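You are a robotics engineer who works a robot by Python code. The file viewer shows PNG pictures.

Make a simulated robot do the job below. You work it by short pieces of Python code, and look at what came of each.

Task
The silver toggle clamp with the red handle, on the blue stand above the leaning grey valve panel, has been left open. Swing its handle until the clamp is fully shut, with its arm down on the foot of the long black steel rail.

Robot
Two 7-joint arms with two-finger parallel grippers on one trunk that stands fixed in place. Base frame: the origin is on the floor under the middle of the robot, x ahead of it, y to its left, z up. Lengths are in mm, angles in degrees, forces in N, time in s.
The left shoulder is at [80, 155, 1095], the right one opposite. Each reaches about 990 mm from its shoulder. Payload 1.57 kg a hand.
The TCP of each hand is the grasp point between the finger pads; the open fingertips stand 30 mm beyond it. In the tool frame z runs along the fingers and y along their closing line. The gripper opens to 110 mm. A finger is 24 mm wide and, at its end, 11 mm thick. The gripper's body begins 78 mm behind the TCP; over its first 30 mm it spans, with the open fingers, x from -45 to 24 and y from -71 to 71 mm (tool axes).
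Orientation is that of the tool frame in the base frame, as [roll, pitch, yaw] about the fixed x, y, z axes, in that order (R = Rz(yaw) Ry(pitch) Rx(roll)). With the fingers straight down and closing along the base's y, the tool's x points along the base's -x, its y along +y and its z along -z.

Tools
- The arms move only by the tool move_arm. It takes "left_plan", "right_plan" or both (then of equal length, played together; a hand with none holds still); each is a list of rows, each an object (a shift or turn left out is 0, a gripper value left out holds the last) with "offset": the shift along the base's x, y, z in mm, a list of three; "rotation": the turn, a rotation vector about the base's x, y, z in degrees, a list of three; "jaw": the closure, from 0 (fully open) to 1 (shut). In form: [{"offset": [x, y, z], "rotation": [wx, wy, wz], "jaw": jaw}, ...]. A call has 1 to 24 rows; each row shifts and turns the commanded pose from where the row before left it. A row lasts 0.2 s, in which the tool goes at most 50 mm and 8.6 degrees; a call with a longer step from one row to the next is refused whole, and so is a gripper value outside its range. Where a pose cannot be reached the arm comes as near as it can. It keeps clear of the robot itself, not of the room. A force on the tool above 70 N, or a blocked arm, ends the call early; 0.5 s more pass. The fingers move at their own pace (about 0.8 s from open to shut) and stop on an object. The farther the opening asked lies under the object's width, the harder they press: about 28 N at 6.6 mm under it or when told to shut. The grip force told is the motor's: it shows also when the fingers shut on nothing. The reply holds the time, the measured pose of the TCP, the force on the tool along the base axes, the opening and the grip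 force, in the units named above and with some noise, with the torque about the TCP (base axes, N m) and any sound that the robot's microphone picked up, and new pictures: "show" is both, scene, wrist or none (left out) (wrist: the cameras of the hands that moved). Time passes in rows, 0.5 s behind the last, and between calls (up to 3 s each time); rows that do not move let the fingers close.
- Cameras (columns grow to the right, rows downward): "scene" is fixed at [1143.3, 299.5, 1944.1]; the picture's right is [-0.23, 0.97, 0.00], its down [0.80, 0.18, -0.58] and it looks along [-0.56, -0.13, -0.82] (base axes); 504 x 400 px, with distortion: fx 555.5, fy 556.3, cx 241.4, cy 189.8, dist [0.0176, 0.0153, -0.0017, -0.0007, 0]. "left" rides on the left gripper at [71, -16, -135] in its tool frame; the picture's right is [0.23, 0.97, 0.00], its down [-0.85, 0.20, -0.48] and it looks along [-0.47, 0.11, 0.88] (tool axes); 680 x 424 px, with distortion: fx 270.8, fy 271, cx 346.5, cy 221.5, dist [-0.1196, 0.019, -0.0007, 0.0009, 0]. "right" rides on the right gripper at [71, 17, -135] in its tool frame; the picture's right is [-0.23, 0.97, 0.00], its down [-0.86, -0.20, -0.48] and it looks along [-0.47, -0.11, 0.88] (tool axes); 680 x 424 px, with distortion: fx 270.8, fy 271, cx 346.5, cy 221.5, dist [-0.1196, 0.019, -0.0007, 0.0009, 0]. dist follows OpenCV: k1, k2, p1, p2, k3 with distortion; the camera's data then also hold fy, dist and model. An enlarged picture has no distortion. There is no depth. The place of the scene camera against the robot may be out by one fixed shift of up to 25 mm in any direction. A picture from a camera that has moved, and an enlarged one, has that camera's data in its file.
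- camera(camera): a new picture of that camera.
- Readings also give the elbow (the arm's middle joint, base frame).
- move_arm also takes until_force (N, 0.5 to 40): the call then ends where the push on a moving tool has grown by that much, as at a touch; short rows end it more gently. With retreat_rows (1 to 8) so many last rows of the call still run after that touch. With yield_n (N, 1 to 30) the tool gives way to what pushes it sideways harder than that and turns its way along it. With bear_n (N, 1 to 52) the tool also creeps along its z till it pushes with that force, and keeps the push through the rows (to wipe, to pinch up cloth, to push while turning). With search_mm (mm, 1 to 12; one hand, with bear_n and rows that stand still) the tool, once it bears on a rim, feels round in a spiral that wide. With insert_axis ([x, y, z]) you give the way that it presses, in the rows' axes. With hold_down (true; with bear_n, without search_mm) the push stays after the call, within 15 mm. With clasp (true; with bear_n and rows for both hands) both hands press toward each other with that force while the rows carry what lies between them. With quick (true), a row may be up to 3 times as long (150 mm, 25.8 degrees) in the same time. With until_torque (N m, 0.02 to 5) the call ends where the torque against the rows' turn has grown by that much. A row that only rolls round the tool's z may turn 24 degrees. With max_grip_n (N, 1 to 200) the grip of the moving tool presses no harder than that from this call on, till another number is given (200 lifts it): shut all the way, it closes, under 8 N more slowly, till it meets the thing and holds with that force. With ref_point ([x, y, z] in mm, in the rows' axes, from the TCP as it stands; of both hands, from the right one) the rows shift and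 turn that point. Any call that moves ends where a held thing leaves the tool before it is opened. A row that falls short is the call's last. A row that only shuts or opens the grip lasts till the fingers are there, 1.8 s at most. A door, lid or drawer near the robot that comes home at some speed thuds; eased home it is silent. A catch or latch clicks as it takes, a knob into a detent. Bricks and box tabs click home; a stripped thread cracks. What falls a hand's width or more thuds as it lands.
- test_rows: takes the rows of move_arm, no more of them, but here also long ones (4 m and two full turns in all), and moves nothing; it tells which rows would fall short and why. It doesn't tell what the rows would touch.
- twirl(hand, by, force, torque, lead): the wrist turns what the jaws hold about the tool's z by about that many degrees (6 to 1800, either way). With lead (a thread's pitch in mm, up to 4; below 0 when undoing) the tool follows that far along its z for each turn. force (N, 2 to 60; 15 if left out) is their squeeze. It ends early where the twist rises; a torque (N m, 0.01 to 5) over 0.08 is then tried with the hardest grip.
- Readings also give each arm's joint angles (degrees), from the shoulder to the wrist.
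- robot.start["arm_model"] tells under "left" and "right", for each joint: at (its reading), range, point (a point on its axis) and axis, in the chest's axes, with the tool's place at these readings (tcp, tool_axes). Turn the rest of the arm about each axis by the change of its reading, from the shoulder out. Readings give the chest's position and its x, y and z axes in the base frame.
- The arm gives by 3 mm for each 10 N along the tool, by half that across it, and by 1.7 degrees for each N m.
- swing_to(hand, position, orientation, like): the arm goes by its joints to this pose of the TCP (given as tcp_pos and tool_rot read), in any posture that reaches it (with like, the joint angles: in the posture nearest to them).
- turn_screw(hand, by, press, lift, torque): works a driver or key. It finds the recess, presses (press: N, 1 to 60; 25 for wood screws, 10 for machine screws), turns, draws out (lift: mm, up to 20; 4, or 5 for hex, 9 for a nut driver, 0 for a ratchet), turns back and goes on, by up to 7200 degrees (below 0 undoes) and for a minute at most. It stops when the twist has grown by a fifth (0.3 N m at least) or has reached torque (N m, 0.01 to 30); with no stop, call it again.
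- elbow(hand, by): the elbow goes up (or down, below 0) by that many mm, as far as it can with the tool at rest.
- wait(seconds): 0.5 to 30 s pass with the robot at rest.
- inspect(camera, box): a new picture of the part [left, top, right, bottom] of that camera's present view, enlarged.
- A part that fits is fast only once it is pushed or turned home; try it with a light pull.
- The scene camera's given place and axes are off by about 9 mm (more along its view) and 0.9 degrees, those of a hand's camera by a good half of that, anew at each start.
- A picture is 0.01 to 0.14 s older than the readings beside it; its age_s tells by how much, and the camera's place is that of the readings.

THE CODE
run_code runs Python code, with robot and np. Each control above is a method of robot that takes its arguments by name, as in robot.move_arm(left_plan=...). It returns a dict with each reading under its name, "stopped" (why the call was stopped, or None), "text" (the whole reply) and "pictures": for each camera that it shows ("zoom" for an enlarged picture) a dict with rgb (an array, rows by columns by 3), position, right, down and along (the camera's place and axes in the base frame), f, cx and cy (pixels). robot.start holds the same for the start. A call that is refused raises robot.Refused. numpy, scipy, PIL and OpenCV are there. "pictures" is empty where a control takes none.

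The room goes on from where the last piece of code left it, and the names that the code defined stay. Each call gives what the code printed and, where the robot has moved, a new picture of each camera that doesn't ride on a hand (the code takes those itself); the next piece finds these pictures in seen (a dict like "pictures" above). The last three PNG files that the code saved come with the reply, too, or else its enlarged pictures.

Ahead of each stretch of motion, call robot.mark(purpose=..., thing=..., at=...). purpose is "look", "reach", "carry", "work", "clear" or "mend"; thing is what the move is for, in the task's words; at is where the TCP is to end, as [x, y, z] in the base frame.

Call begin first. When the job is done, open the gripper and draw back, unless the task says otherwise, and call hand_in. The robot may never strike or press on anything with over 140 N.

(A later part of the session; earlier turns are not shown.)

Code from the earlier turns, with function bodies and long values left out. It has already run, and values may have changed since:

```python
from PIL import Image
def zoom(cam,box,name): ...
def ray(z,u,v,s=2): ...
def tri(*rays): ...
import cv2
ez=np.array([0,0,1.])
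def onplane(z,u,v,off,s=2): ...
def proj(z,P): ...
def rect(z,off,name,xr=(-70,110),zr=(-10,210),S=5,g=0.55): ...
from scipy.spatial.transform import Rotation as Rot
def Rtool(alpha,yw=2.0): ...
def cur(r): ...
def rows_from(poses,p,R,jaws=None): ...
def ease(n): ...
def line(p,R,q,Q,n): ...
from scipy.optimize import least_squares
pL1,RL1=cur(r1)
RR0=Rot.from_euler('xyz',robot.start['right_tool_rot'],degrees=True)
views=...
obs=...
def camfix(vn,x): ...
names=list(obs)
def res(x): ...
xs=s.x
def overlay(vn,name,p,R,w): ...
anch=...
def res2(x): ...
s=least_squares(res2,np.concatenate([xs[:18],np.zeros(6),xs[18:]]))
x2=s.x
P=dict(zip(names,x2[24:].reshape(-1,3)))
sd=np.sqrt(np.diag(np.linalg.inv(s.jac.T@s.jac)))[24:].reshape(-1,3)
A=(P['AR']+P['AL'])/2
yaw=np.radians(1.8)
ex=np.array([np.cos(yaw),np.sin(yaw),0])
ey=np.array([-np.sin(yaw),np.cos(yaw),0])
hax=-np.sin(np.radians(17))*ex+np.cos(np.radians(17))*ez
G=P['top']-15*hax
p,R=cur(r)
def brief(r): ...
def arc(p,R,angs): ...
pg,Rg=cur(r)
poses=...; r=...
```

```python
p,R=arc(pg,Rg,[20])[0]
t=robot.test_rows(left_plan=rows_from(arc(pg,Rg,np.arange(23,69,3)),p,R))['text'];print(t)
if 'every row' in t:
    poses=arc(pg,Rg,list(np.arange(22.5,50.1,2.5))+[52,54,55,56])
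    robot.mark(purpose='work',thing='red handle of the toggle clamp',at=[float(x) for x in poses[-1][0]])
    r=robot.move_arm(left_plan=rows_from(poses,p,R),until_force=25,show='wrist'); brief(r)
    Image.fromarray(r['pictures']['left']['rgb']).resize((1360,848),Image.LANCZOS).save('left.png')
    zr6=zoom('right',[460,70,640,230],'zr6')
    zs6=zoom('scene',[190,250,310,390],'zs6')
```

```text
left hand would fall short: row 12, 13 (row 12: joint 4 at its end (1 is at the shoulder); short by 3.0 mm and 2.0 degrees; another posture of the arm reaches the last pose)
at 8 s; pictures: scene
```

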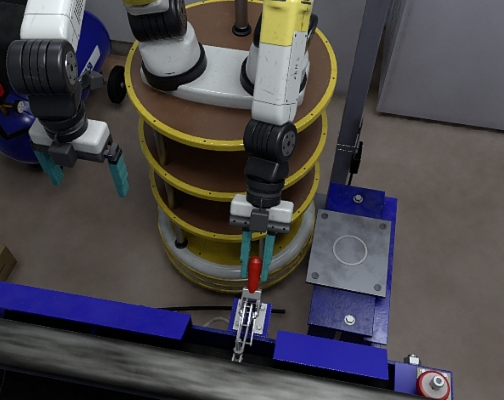

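```python
def arc2(angs):
    out=[]
    for th in angs:
        Q=Rot.from_rotvec(-th*ey,degrees=True); H=Rot.from_rotvec(-(20+0.5*(th-20))*ey,degrees=True)
        out.append((A+Q.apply(pg-A),H*Rg))
    return out
t=robot.test_rows(left_plan=rows_from(arc2(np.arange(23,72,3)),p,R))['text'];print(t)
if 'every row' in t:
    poses=arc2(list(np.arange(22.5,50.1,2.5))+[52,54,55,56])
    robot.mark(purpose='work',thing='red handle of the toggle clamp',at=[float(x) for x in poses[-1][0]])
    r=robot.move_arm(left_plan=rows_from(poses,p,R),until_force=25,show='wrist'); brief(r)
    Image.fromarray(r['pictures']['left']['rgb']).resize((1360,848),Image.LANCZOS).save('left.png')
    zr6=zoom('right',[460,70,640,230],'zr6')
    zs6=zoom('scene',[190,250,310,390],'zs6')
```

```text
every row is in reach
{'t': 11.4, 'stopped': None, 'left_tcp_pos': [590.9, 197.1, 962.0], 'left_tool_rot': [179.6, 54.7, -178.4], 'left_contact_force': [3.7, 2.1, 8.6], 'left_torque': [-0.09, -0.03, -0.1], 'left_width': 27.5, 'left_grasp_force': 28.1, 'left_joint angles': [-33.2, 31.8, -45.1, 142.9, -15.9, -45.1, 19.0]}
left joints allow a turn about the tool's z of: [280.0, -300.0]
2.22 times; it has an f, cx and cy of its own {'position': array([ 561.3,  -80.1, 1315.9]), 'right': array([ 2.290e-01,  9.734e-01, -4.000e-04]), 'down': array([ 0.8547, -0.2009,  0.4787]), 'along': array([ 0.4659, -0.11  , -0.878 ]), 'f': 600.1, 'cx': -177.3, 'cy': 400.7, 'age_s': 0.054} (423, 680, 3)
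2.83 times; it has an f, cx and cy of its own {'position': array([1143.3,  299.5, 1944.1]), 'right': array([-0.2253,  0.9743,  0.    ]), 'down': array([ 0.7962,  0.1841, -0.5763]), 'along': array([-0.5615, -0.1298, -0.8172]), 'f': 1573.5, 'cx': 227.5, 'cy': -170.4, 'age_s': 0.052} (396, 504, 3)
at 11 s; pictures: scene, left.png, zr6.png, zs6.png
```

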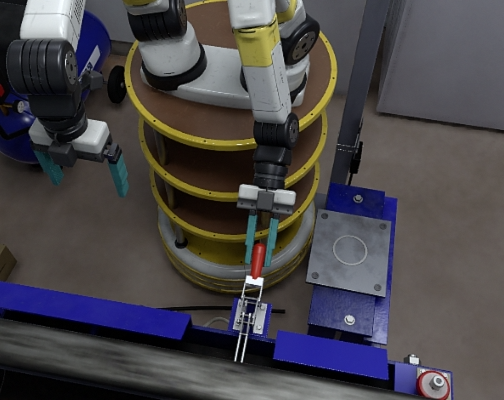

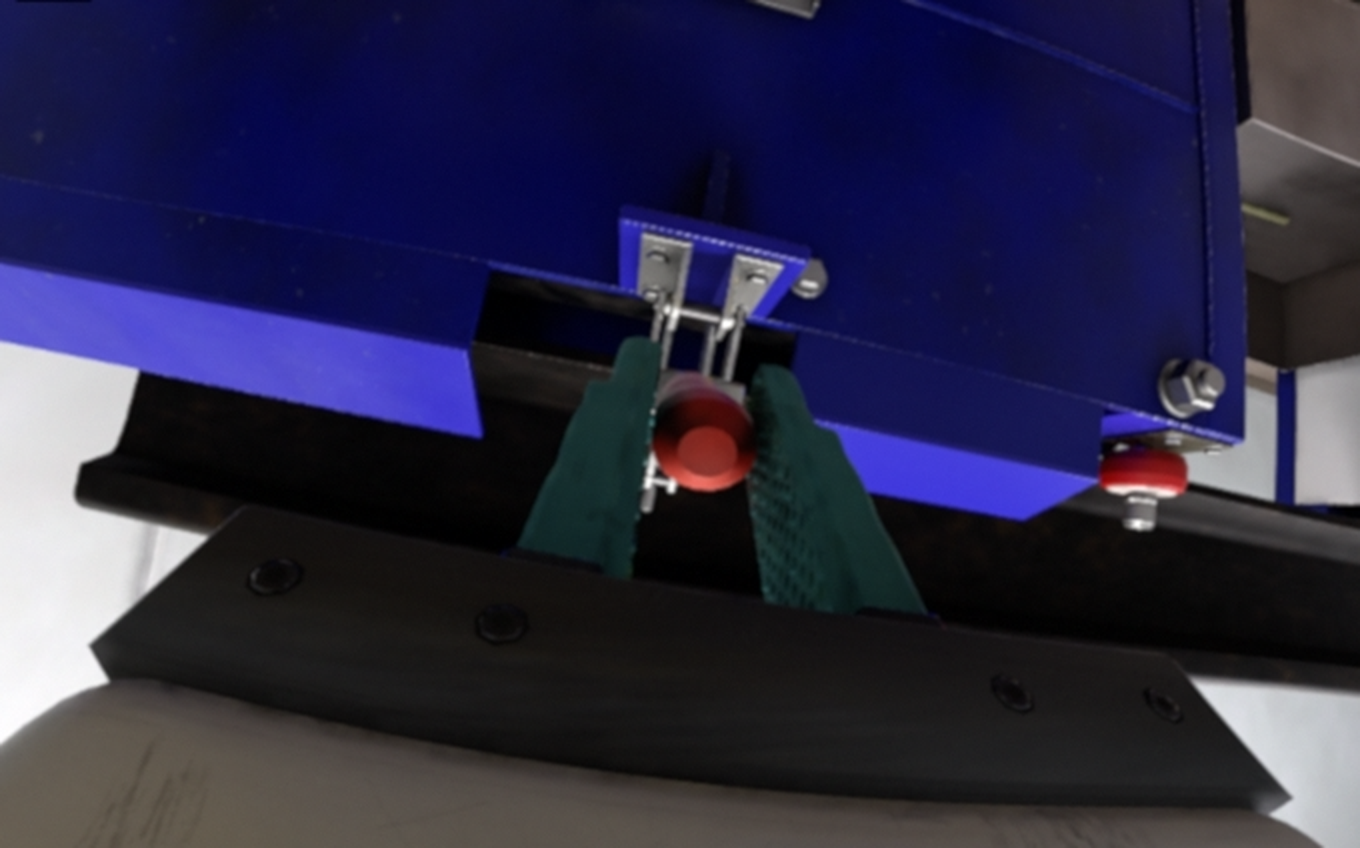

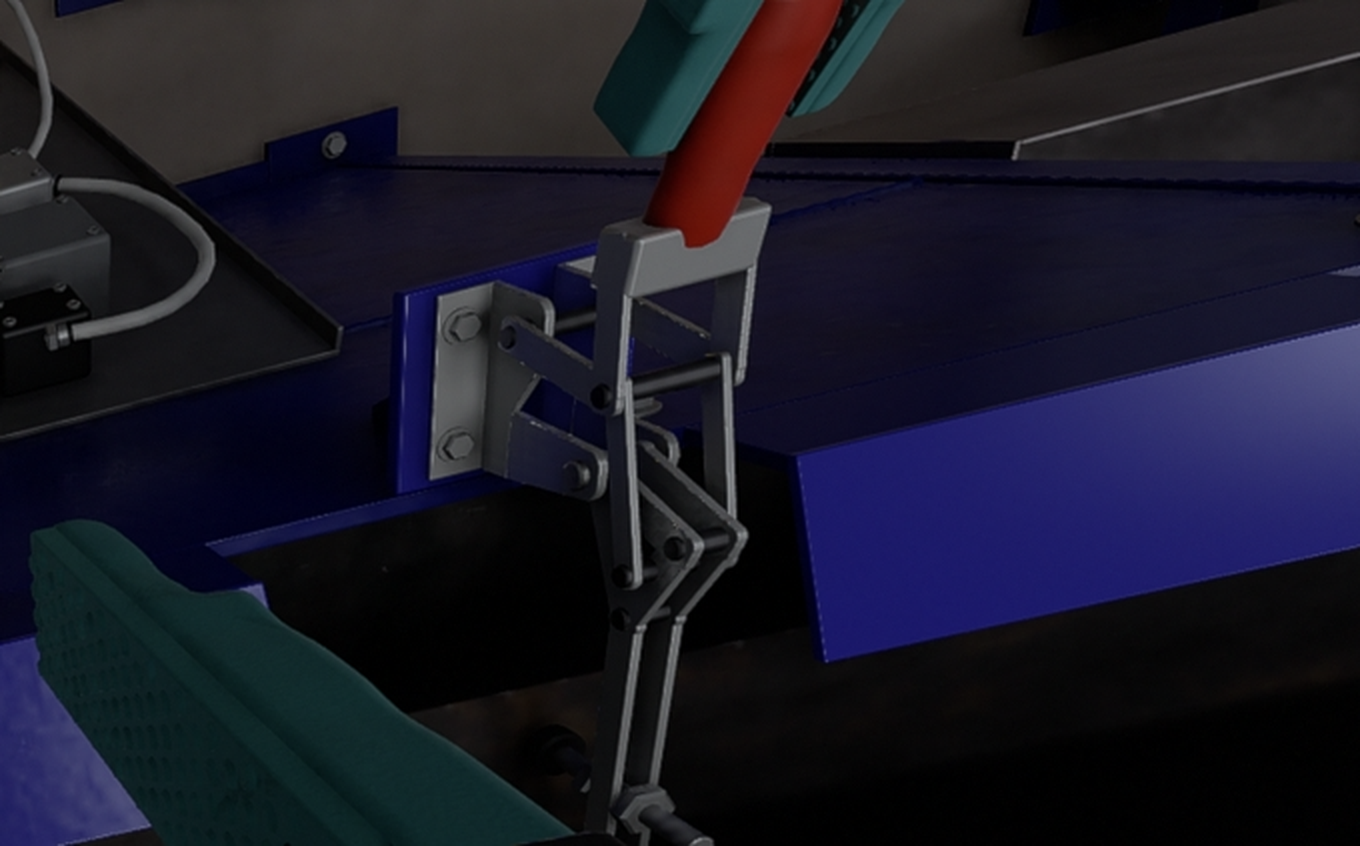

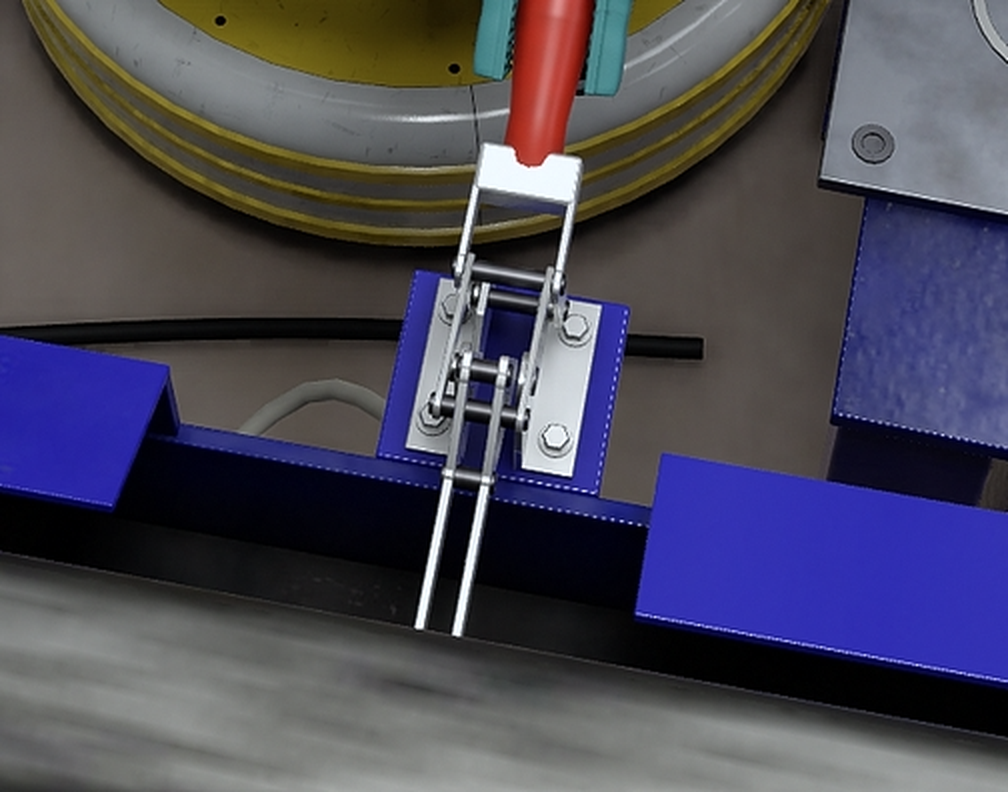

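```python
p,R=arc2([56])[0]
poses=arc2(np.arange(57.25,68.6,1.25))
robot.mark(purpose='work',thing='red handle of the toggle clamp',at=[float(x) for x in arc2([62])[0][0]])
r=robot.move_arm(left_plan=rows_from(poses,p,R),until_force=22,show='wrist'); brief(r)
def ang(r):
    d=np.array(r['left_tcp_pos'])-A;d0=pg-A
    return np.degrees(np.arctan2(d[2],d@ex)-np.arctan2(d0[2],d0@ex)),np.hypot(d[2],d@ex)
print(ang(r))
Image.fromarray(r['pictures']['left']['rgb']).resize((1360,848),Image.LANCZOS).save('left.png')
zr7=zoom('right',[460,70,640,230],'zr7')
zs7=zoom('scene',[190,250,310,390],'zs7')
```

```text
{'t': 13.3, 'stopped': "stopped in row 7 (left hand): the force on the tool changed by as much as was asked; the commanded pose now lies on the row's line, as far along as the tool got", 'left_tcp_pos': [590.9, 197.1, 961.5], 'left_tool_rot': [-179.9, 58.5, -177.6], 'left_contact_force': [4.8, -0.3, 3.5], 'left_torque': [-0.14, 0.03, -0.17], 'left_width': 27.5, 'left_grasp_force': 27.9, 'left_joint angles': [-32.0, 34.1, -44.2, 144.5, -13.8, -52.4, 18.4]}
left joints allow a turn about the tool's z of: [280.0, -300.0]
stopped in row 7 (left hand): the force on the tool changed by as much as was asked; the commanded pose now lies on the row's line, as far along as the tool got
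(np.float64(53.530885961516695), np.float64(102.77890104399077))
2.22 times; it has an f, cx and cy of its own {'position': array([ 561.5,  -80.1, 1315.7]), 'right': array([ 2.289e-01,  9.735e-01, -4.000e-04]), 'down': array([ 0.8549, -0.2009,  0.4785]), 'along': array([ 0.4656, -0.1099, -0.8781]), 'f': 600.1, 'cx': -177.3, 'cy': 400.7, 'age_s': 0.037} (423, 680, 3)
2.83 times; it has an f, cx and cy of its own {'position': array([1143.3,  299.5, 1944.1]), 'right': array([-0.2253,  0.9743,  0.    ]), 'down': array([ 0.7962,  0.1841, -0.5763]), 'along': array([-0.5615, -0.1298, -0.8172]), 'f': 1573.5, 'cx': 227.5, 'cy': -170.4, 'age_s': 0.035} (396, 504, 3)
at 13 s; pictures: scene, left.png, zr7.png, zs7.png
```

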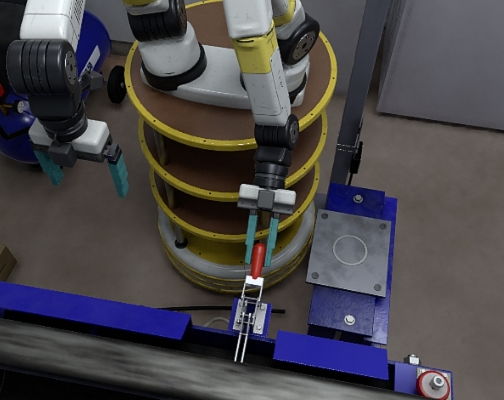

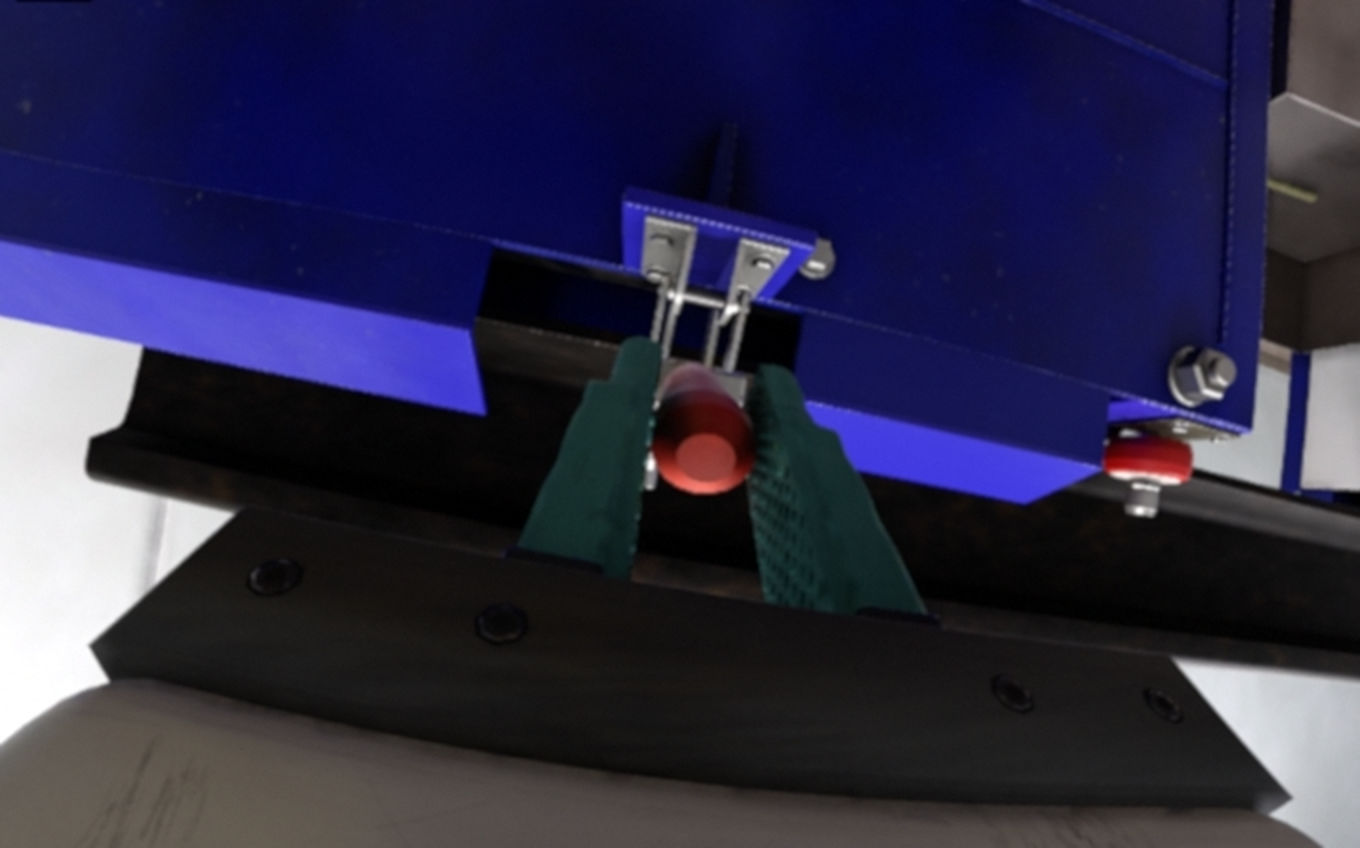

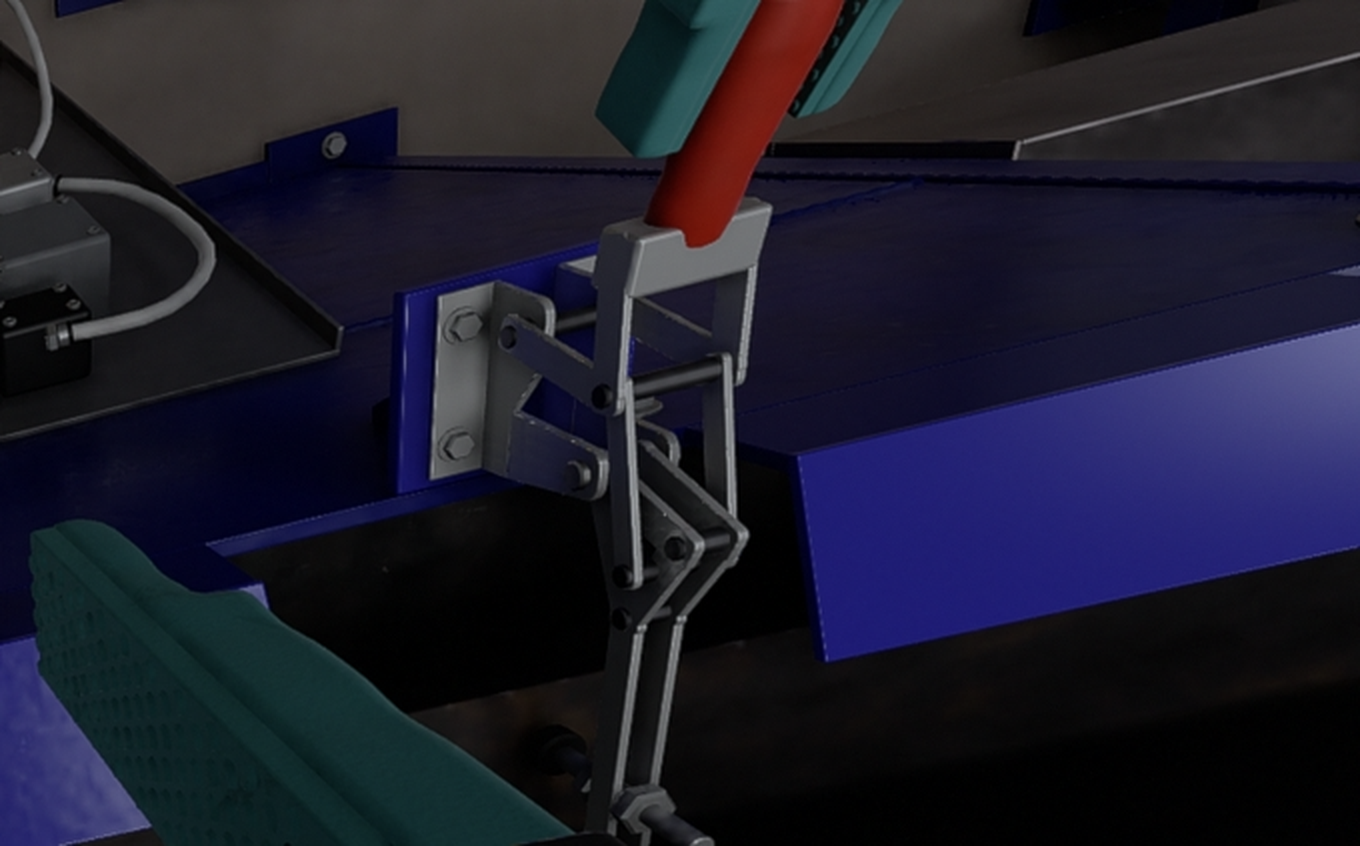

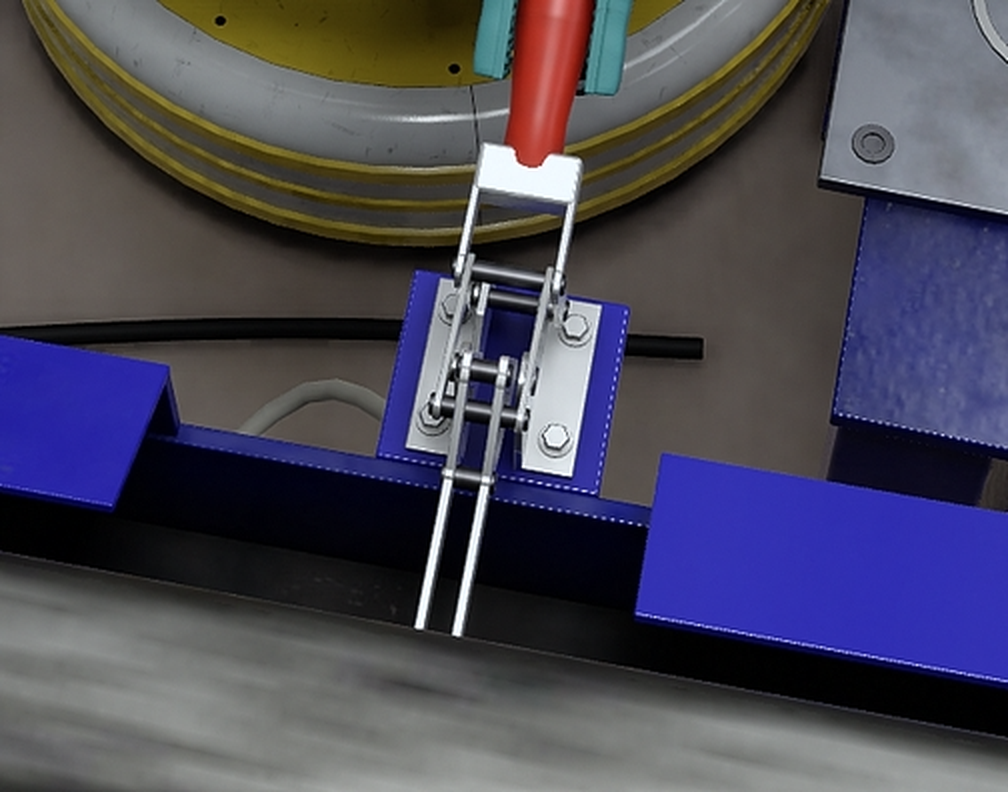

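```python
def zoomb(cam,box,name,g=0.5,n=1):
    acc=0
    for i in range(n):
        z=robot.inspect(camera=cam,box=box)['pictures']['zoom']; acc=acc+z['rgb'].astype(float)/n
    z=dict(z); z['rgb']=acc.round().astype(np.uint8)
    im=cv2.resize(acc,None,fx=2,fy=2,interpolation=cv2.INTER_CUBIC).clip(0,255)
    Image.fromarray((255*(im/255.)**g).astype(np.uint8)).save(name+'.png'); return z
views['zr7']=(zr7,'R',RR0);views['zs7']=(zs7,'S',Rot.identity())
cr=camfix('zr7',x2);cs=camfix('zs7',x2)
def loc(p): d=p-A; return np.array([d@ex,d@ey,d[2]]).round(1)
for k,(uv,off,uvs) in {'A':((507,336),-19,None),'B':((600,397),-19,(454,268)),'D':((574,475),-13,None),'C':((673,548),-8,(455,366)),'E':((618,619),-8,(444,476)),'F':((621,576),-16,(429,406))}.items():
    print(k,loc(onplane(cr,*uv,off)), loc(tri(ray(cr,*uv),ray(cs,*uvs))[0]) if uvs else '')
c1=camfix('zr1',x2)
for k,(uv,off) in {'A':((464,292),-19),'B':((519,579),-19),'D':((600,578),-13),'E':((871,643),-8),'F':((400,765),-16)}.items():
    print('open',k,loc(onplane(c1,*uv,off)))
rect(cr,-6,'rc',xr=(-90,200),zr=(-40,110),S=4)
zr8=zoomb('right',[510,170,580,235],'zr8',0.4,6)
zl8=zoomb('left',[300,130,400,260],'zl8',0.5,3)
```

```text
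A [ -0.4 -19.   -2.8] 
B [ 11.6 -19.   43.5] [ 11.3 -19.1  43.9]
D [ 41.3 -13.   26.8] 
C [55.9 -8.  65.3] [54.8 -9.8 67.6]
E [85.9 -8.  46.8] [84.9 -8.4 48.1]
F [ 65.5 -16.   56.9] [ 65.5 -16.4  57.1]
open A [ -0.  -19.    0.3]
open B [ 43.3 -19.   20. ]
open D [ 42.2 -13.   30.1]
open E [41.  -8.  79.1]
open F [ 87.3 -16.  -13.2]
at 13 s; pictures: rc.png, zr8.png, zl8.png
```

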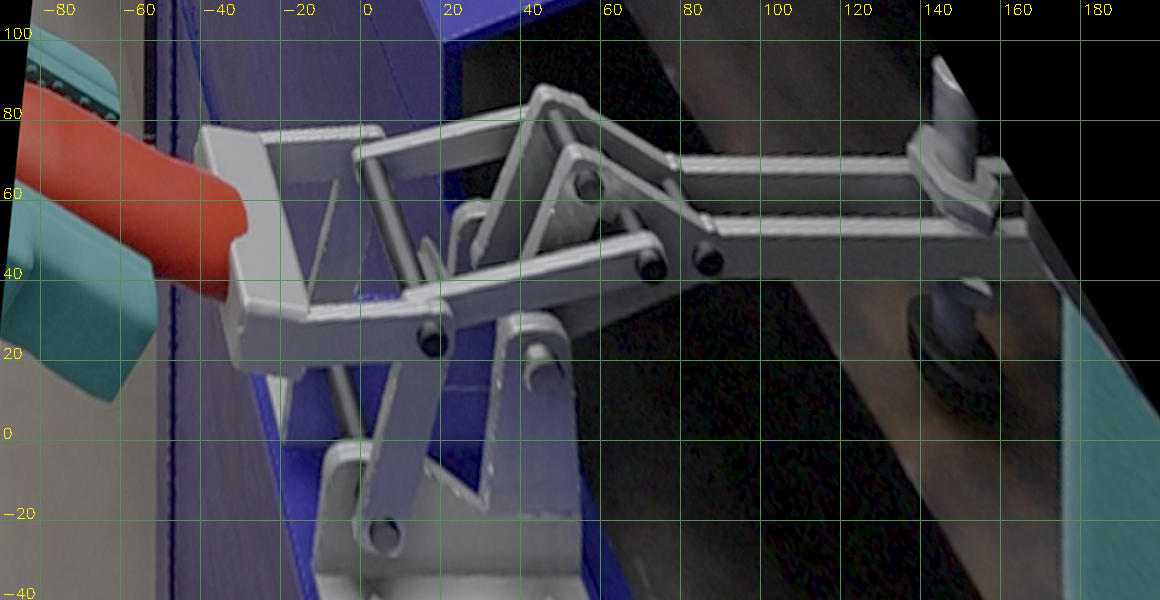

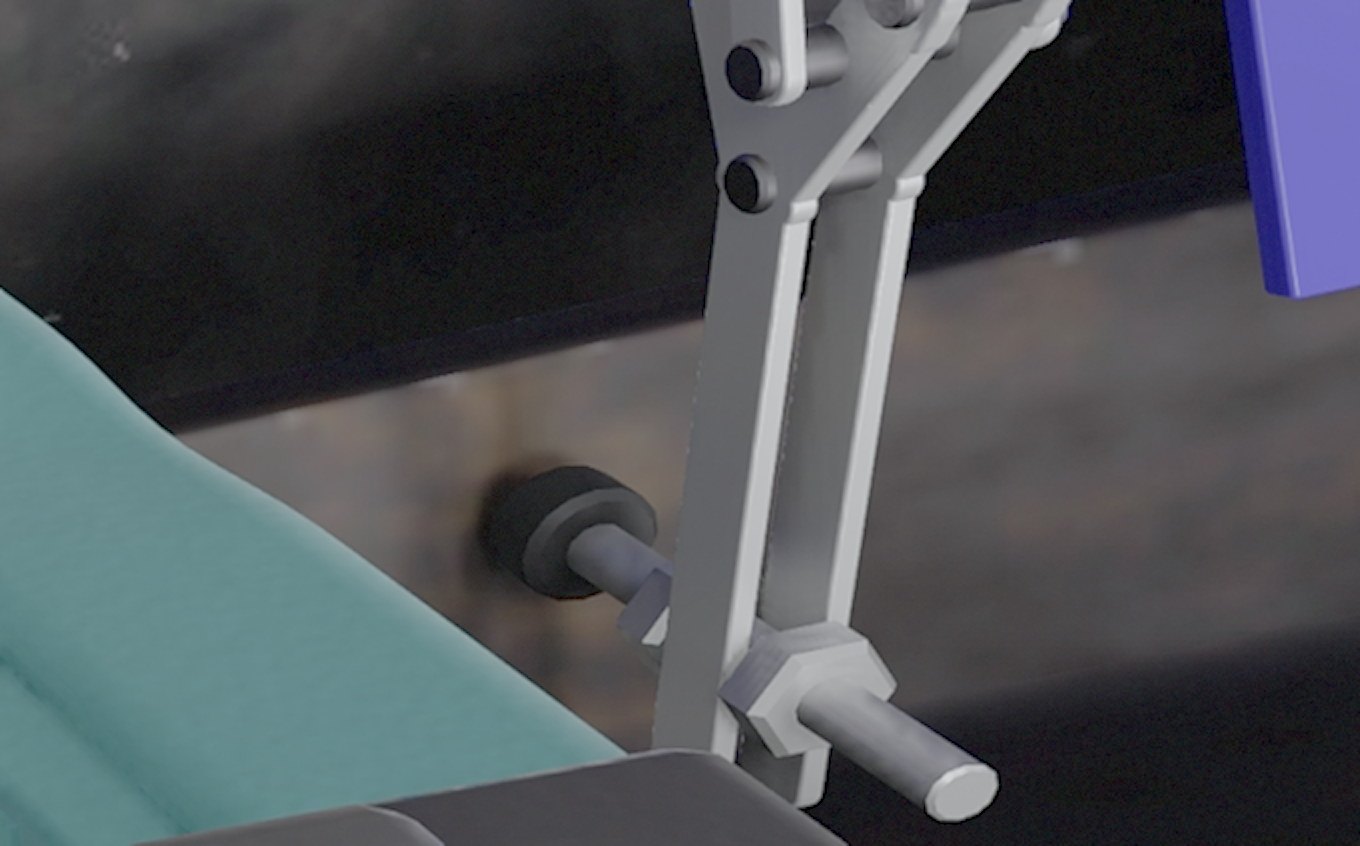

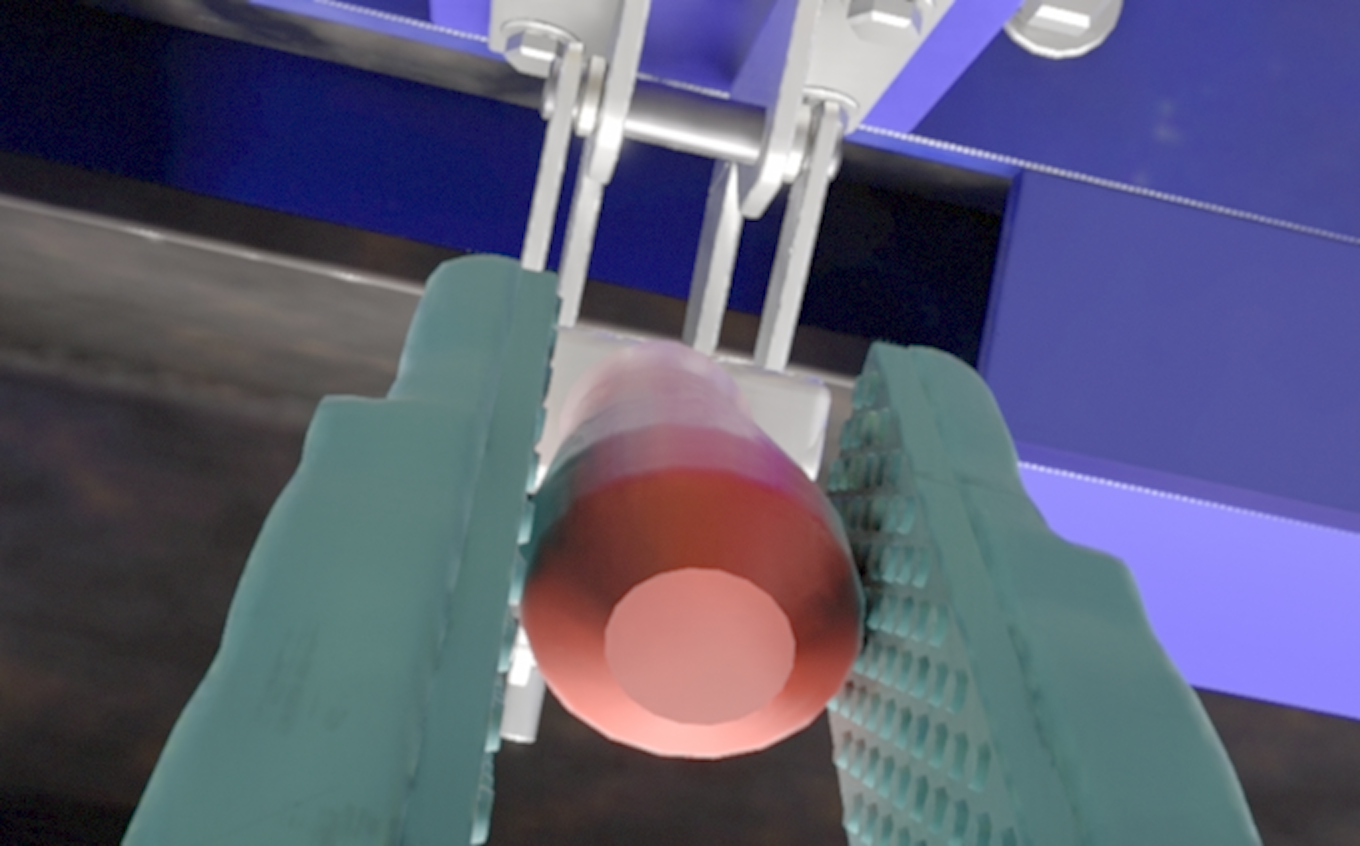

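```python
tg=-np.sin(np.radians(148))*ex+np.cos(np.radians(148))*ez
print(tg,robot.test_rows(left_plan=[{'offset':list(map(float,tg*4))}]*9)['text'])
robot.mark(purpose='work',thing='red handle of the toggle clamp',at=[float(x) for x in arc2([62.5])[0][0]])
r=robot.move_arm(left_plan=[{'offset':list(map(float,tg*d))} for d in (3,4,4,4,3)],show='wrist'); brief(r); print(ang(r))
Image.fromarray(r['pictures']['left']['rgb']).resize((1360,848),Image.LANCZOS).save('left.png')
zr9=zoomb('right',[480,40,640,220],'zr9',0.7)
```

```text
[-0.52965778 -0.01664517 -0.8480481 ] every row is in reach
{'t': 14.7, 'stopped': None, 'left_tcp_pos': [587.6, 197.3, 954.5], 'left_tool_rot': [179.5, 59.6, -178.1], 'left_contact_force': [15.9, 2.7, 28.0], 'left_torque': [0.02, -0.22, 0.0], 'left_width': 27.7, 'left_grasp_force': 27.8, 'left_joint angles': [-31.4, 36.0, -43.6, 145.4, -12.5, -56.1, 18.0]}
left joints allow a turn about the tool's z of: [280.0, -300.0]
(np.float64(57.82343252242627), np.float64(101.67993616381409))
at 15 s; pictures: scene, left.png, zr9.png
```

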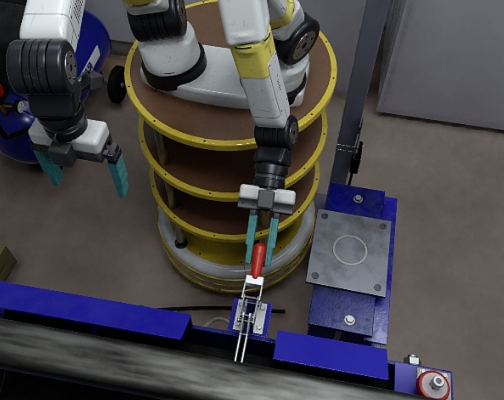

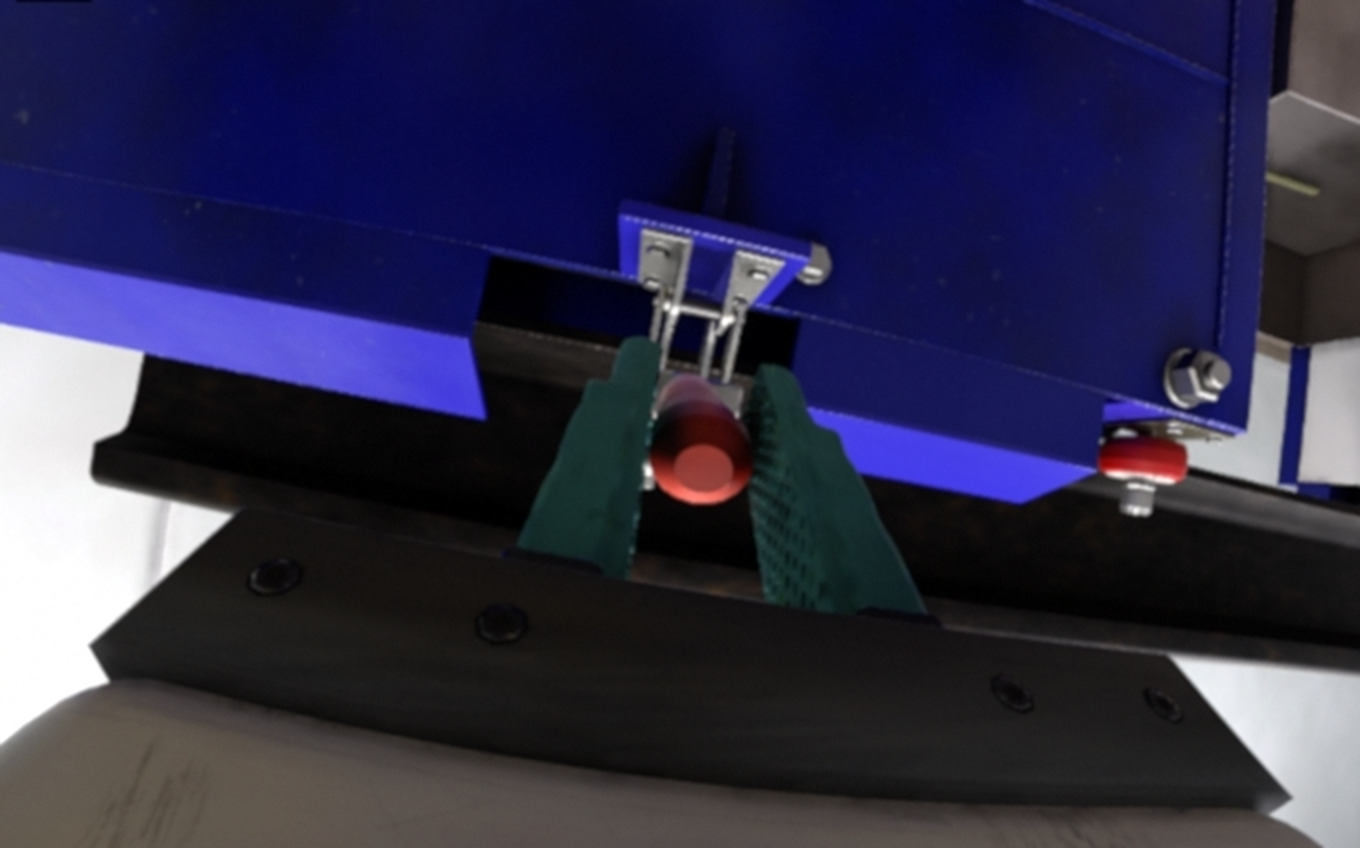

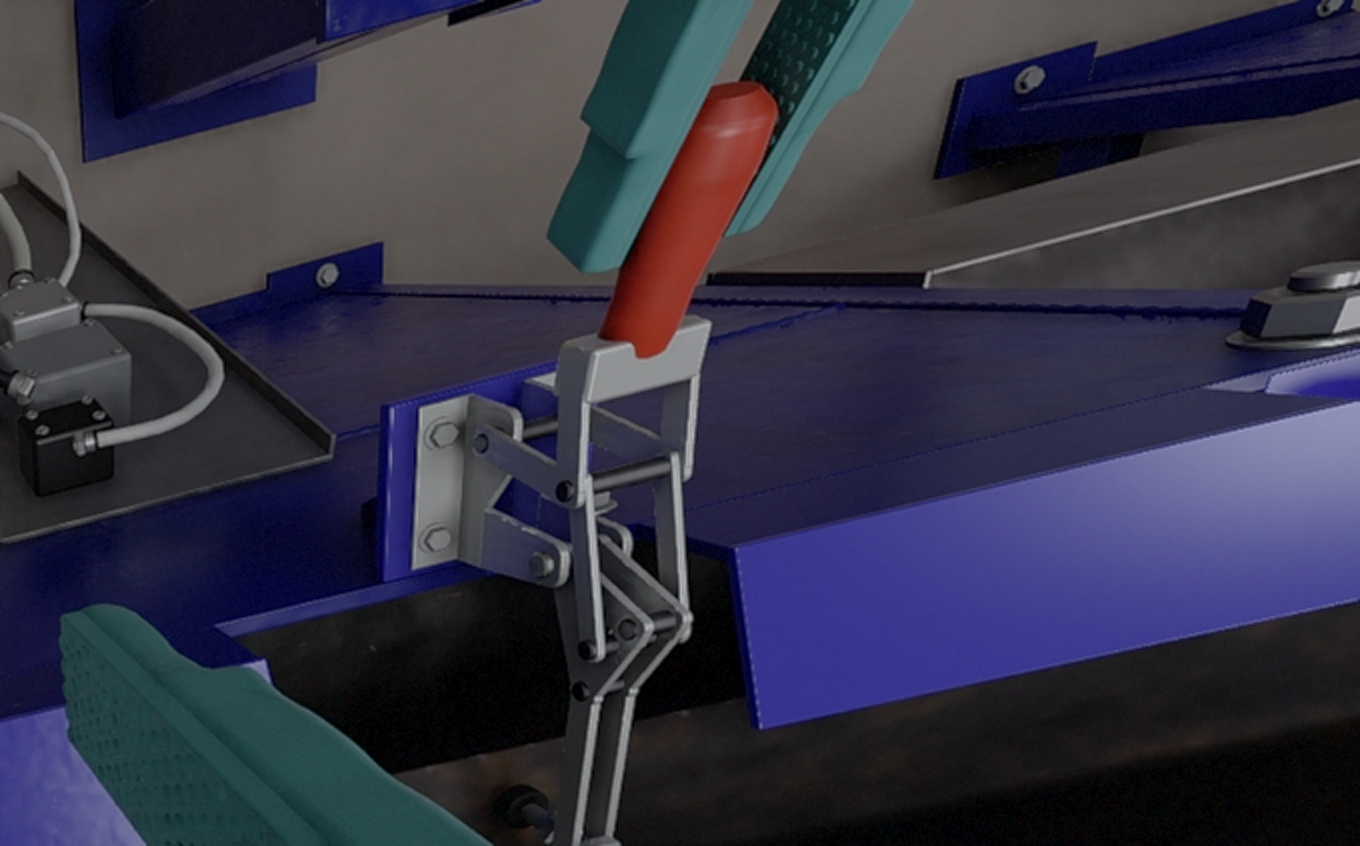

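```python
z=zoomb('right',[460,70,640,230],'zr10',1.0)
zs10=zoom('scene',[190,250,310,390],'zs10')
zl10=zoomb('left',[300,130,400,260],'zl10',0.5,1); print(zl10['position'],r['pictures']['left']['position'],zl8['position'])
views['zr9']=(zr9,'R',RR0); c9=camfix('zr9',x2)
for k,(uv,off) in {'A':((481,443),-19),'B':((564,491),-19),'D':((540,566),-13),'C':((627,629),-8),'E':((579,691),-8),'F':((586,650),-16)}.items():
    print(k,loc(onplane(c9,*uv,off)))
```

```text
2.83 times; it has an f, cx and cy of its own {'position': array([1143.3,  299.5, 1944.1]), 'right': array([-0.2253,  0.9743,  0.    ]), 'down': array([ 0.7962,  0.1841, -0.5763]), 'along': array([-0.5615, -0.1298, -0.8172]), 'f': 1573.5, 'cx': 227.5, 'cy': -170.4, 'age_s': 0.025} (396, 504, 3)
[434.  174.1 962.8] [434.  174.1 962.8] [438.8 175.4 970.6]
A [ -0.4 -19.   -2.2]
B [  9.6 -19.   44.2]
D [ 41.5 -13.   27.4]
C [55.7 -8.  65.7]
E [85.4 -8.  47.4]
F [ 63.3 -16.   59.3]
at 15 s; pictures: zr10.png, zs10.png, zl10.png
```

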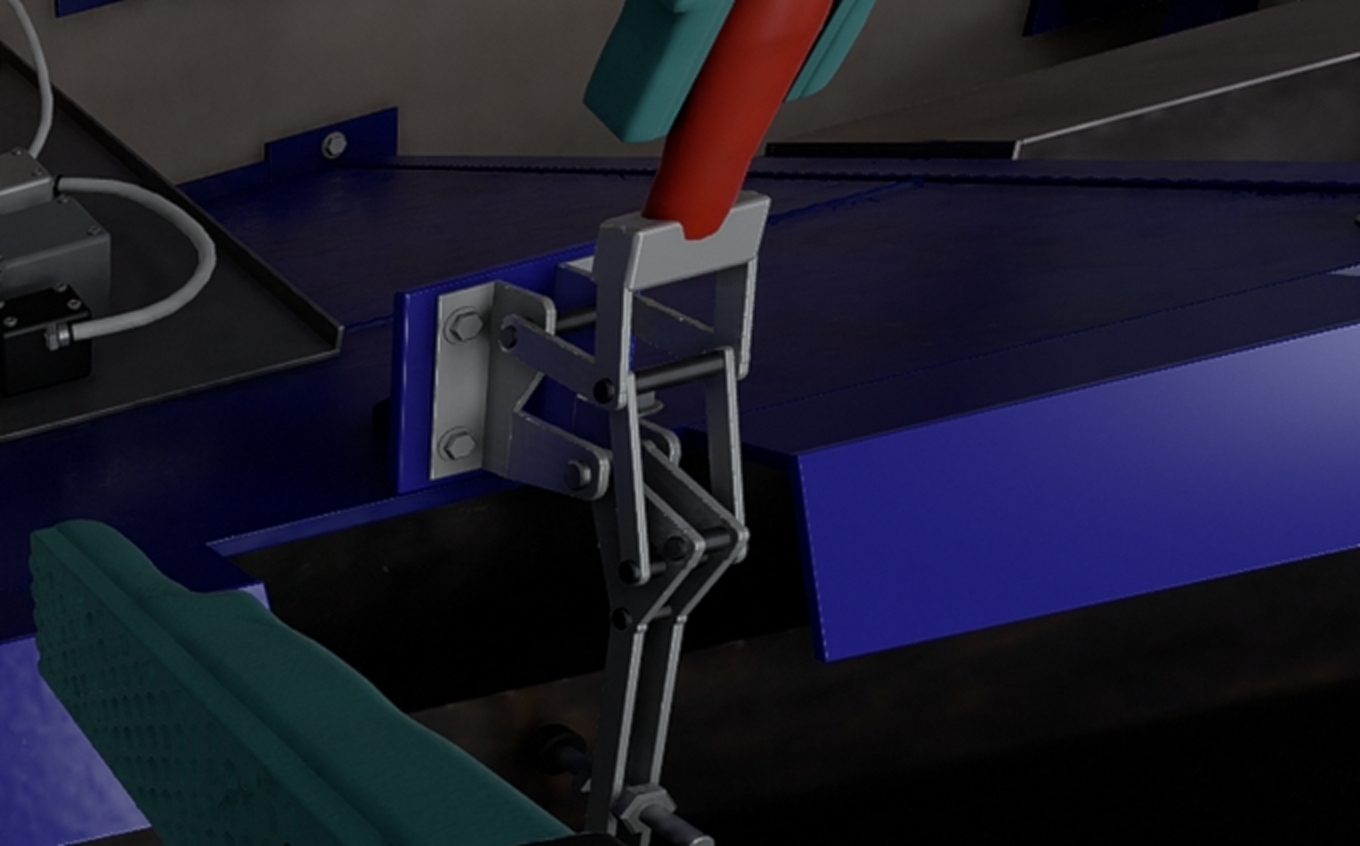

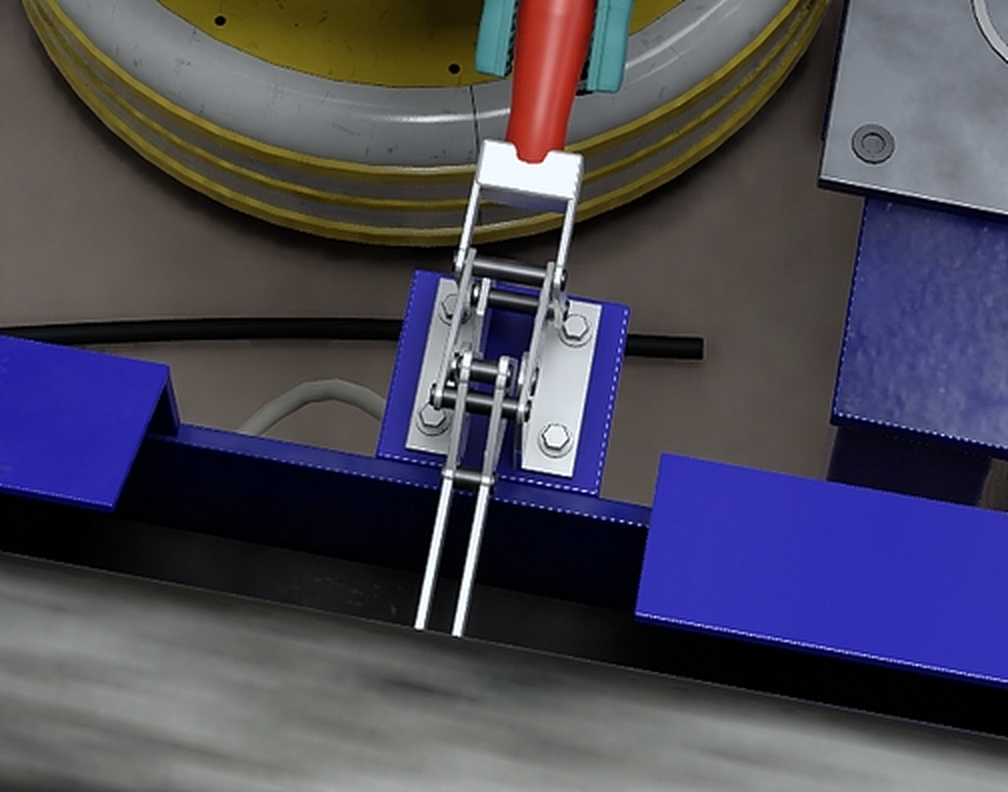

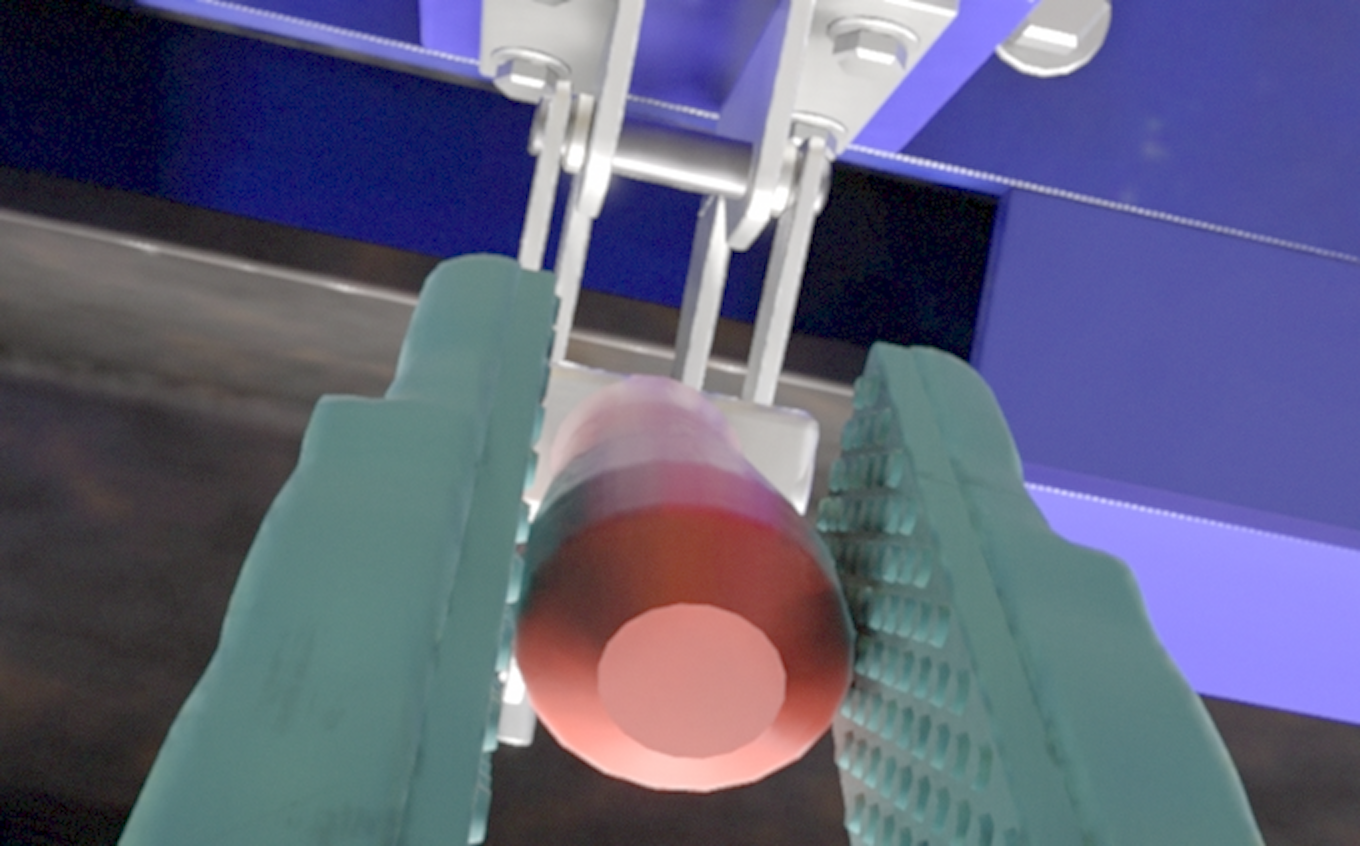

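```python
r=robot.move_arm(left_plan=[{'offset':list(map(float,tg*d))} for d in (3.5,3.5)]); brief(r); print(ang(r))
zr11=zoomb('right',[460,70,640,230],'zr11',1.0)
zl11=zoomb('left',[300,130,400,260],'zl11',0.5,1)
```

```text
{'t': 15.7, 'stopped': 'stopped in row 2 (left hand): the held thing left the tool; the commanded pose is now the measured one', 'left_tcp_pos': [574.9, 196.4, 937.2], 'left_tool_rot': [179.3, 57.9, -178.4], 'left_contact_force': [0.1, 0.7, -0.3], 'left_torque': [0.01, -0.03, -0.01], 'left_width': 0.0, 'left_grasp_force': 19.5, 'left_joint angles': [-30.7, 38.0, -42.7, 146.7, -12.3, -57.6, 18.2]}
left joints allow a turn about the tool's z of: [280.0, -300.0]
stopped in row 2 (left hand): the held thing left the tool; the commanded pose is now the measured one
(np.float64(69.48839821811325), np.float64(105.7836817747771))
at 16 s; pictures: scene, zr11.png, zl11.png
```

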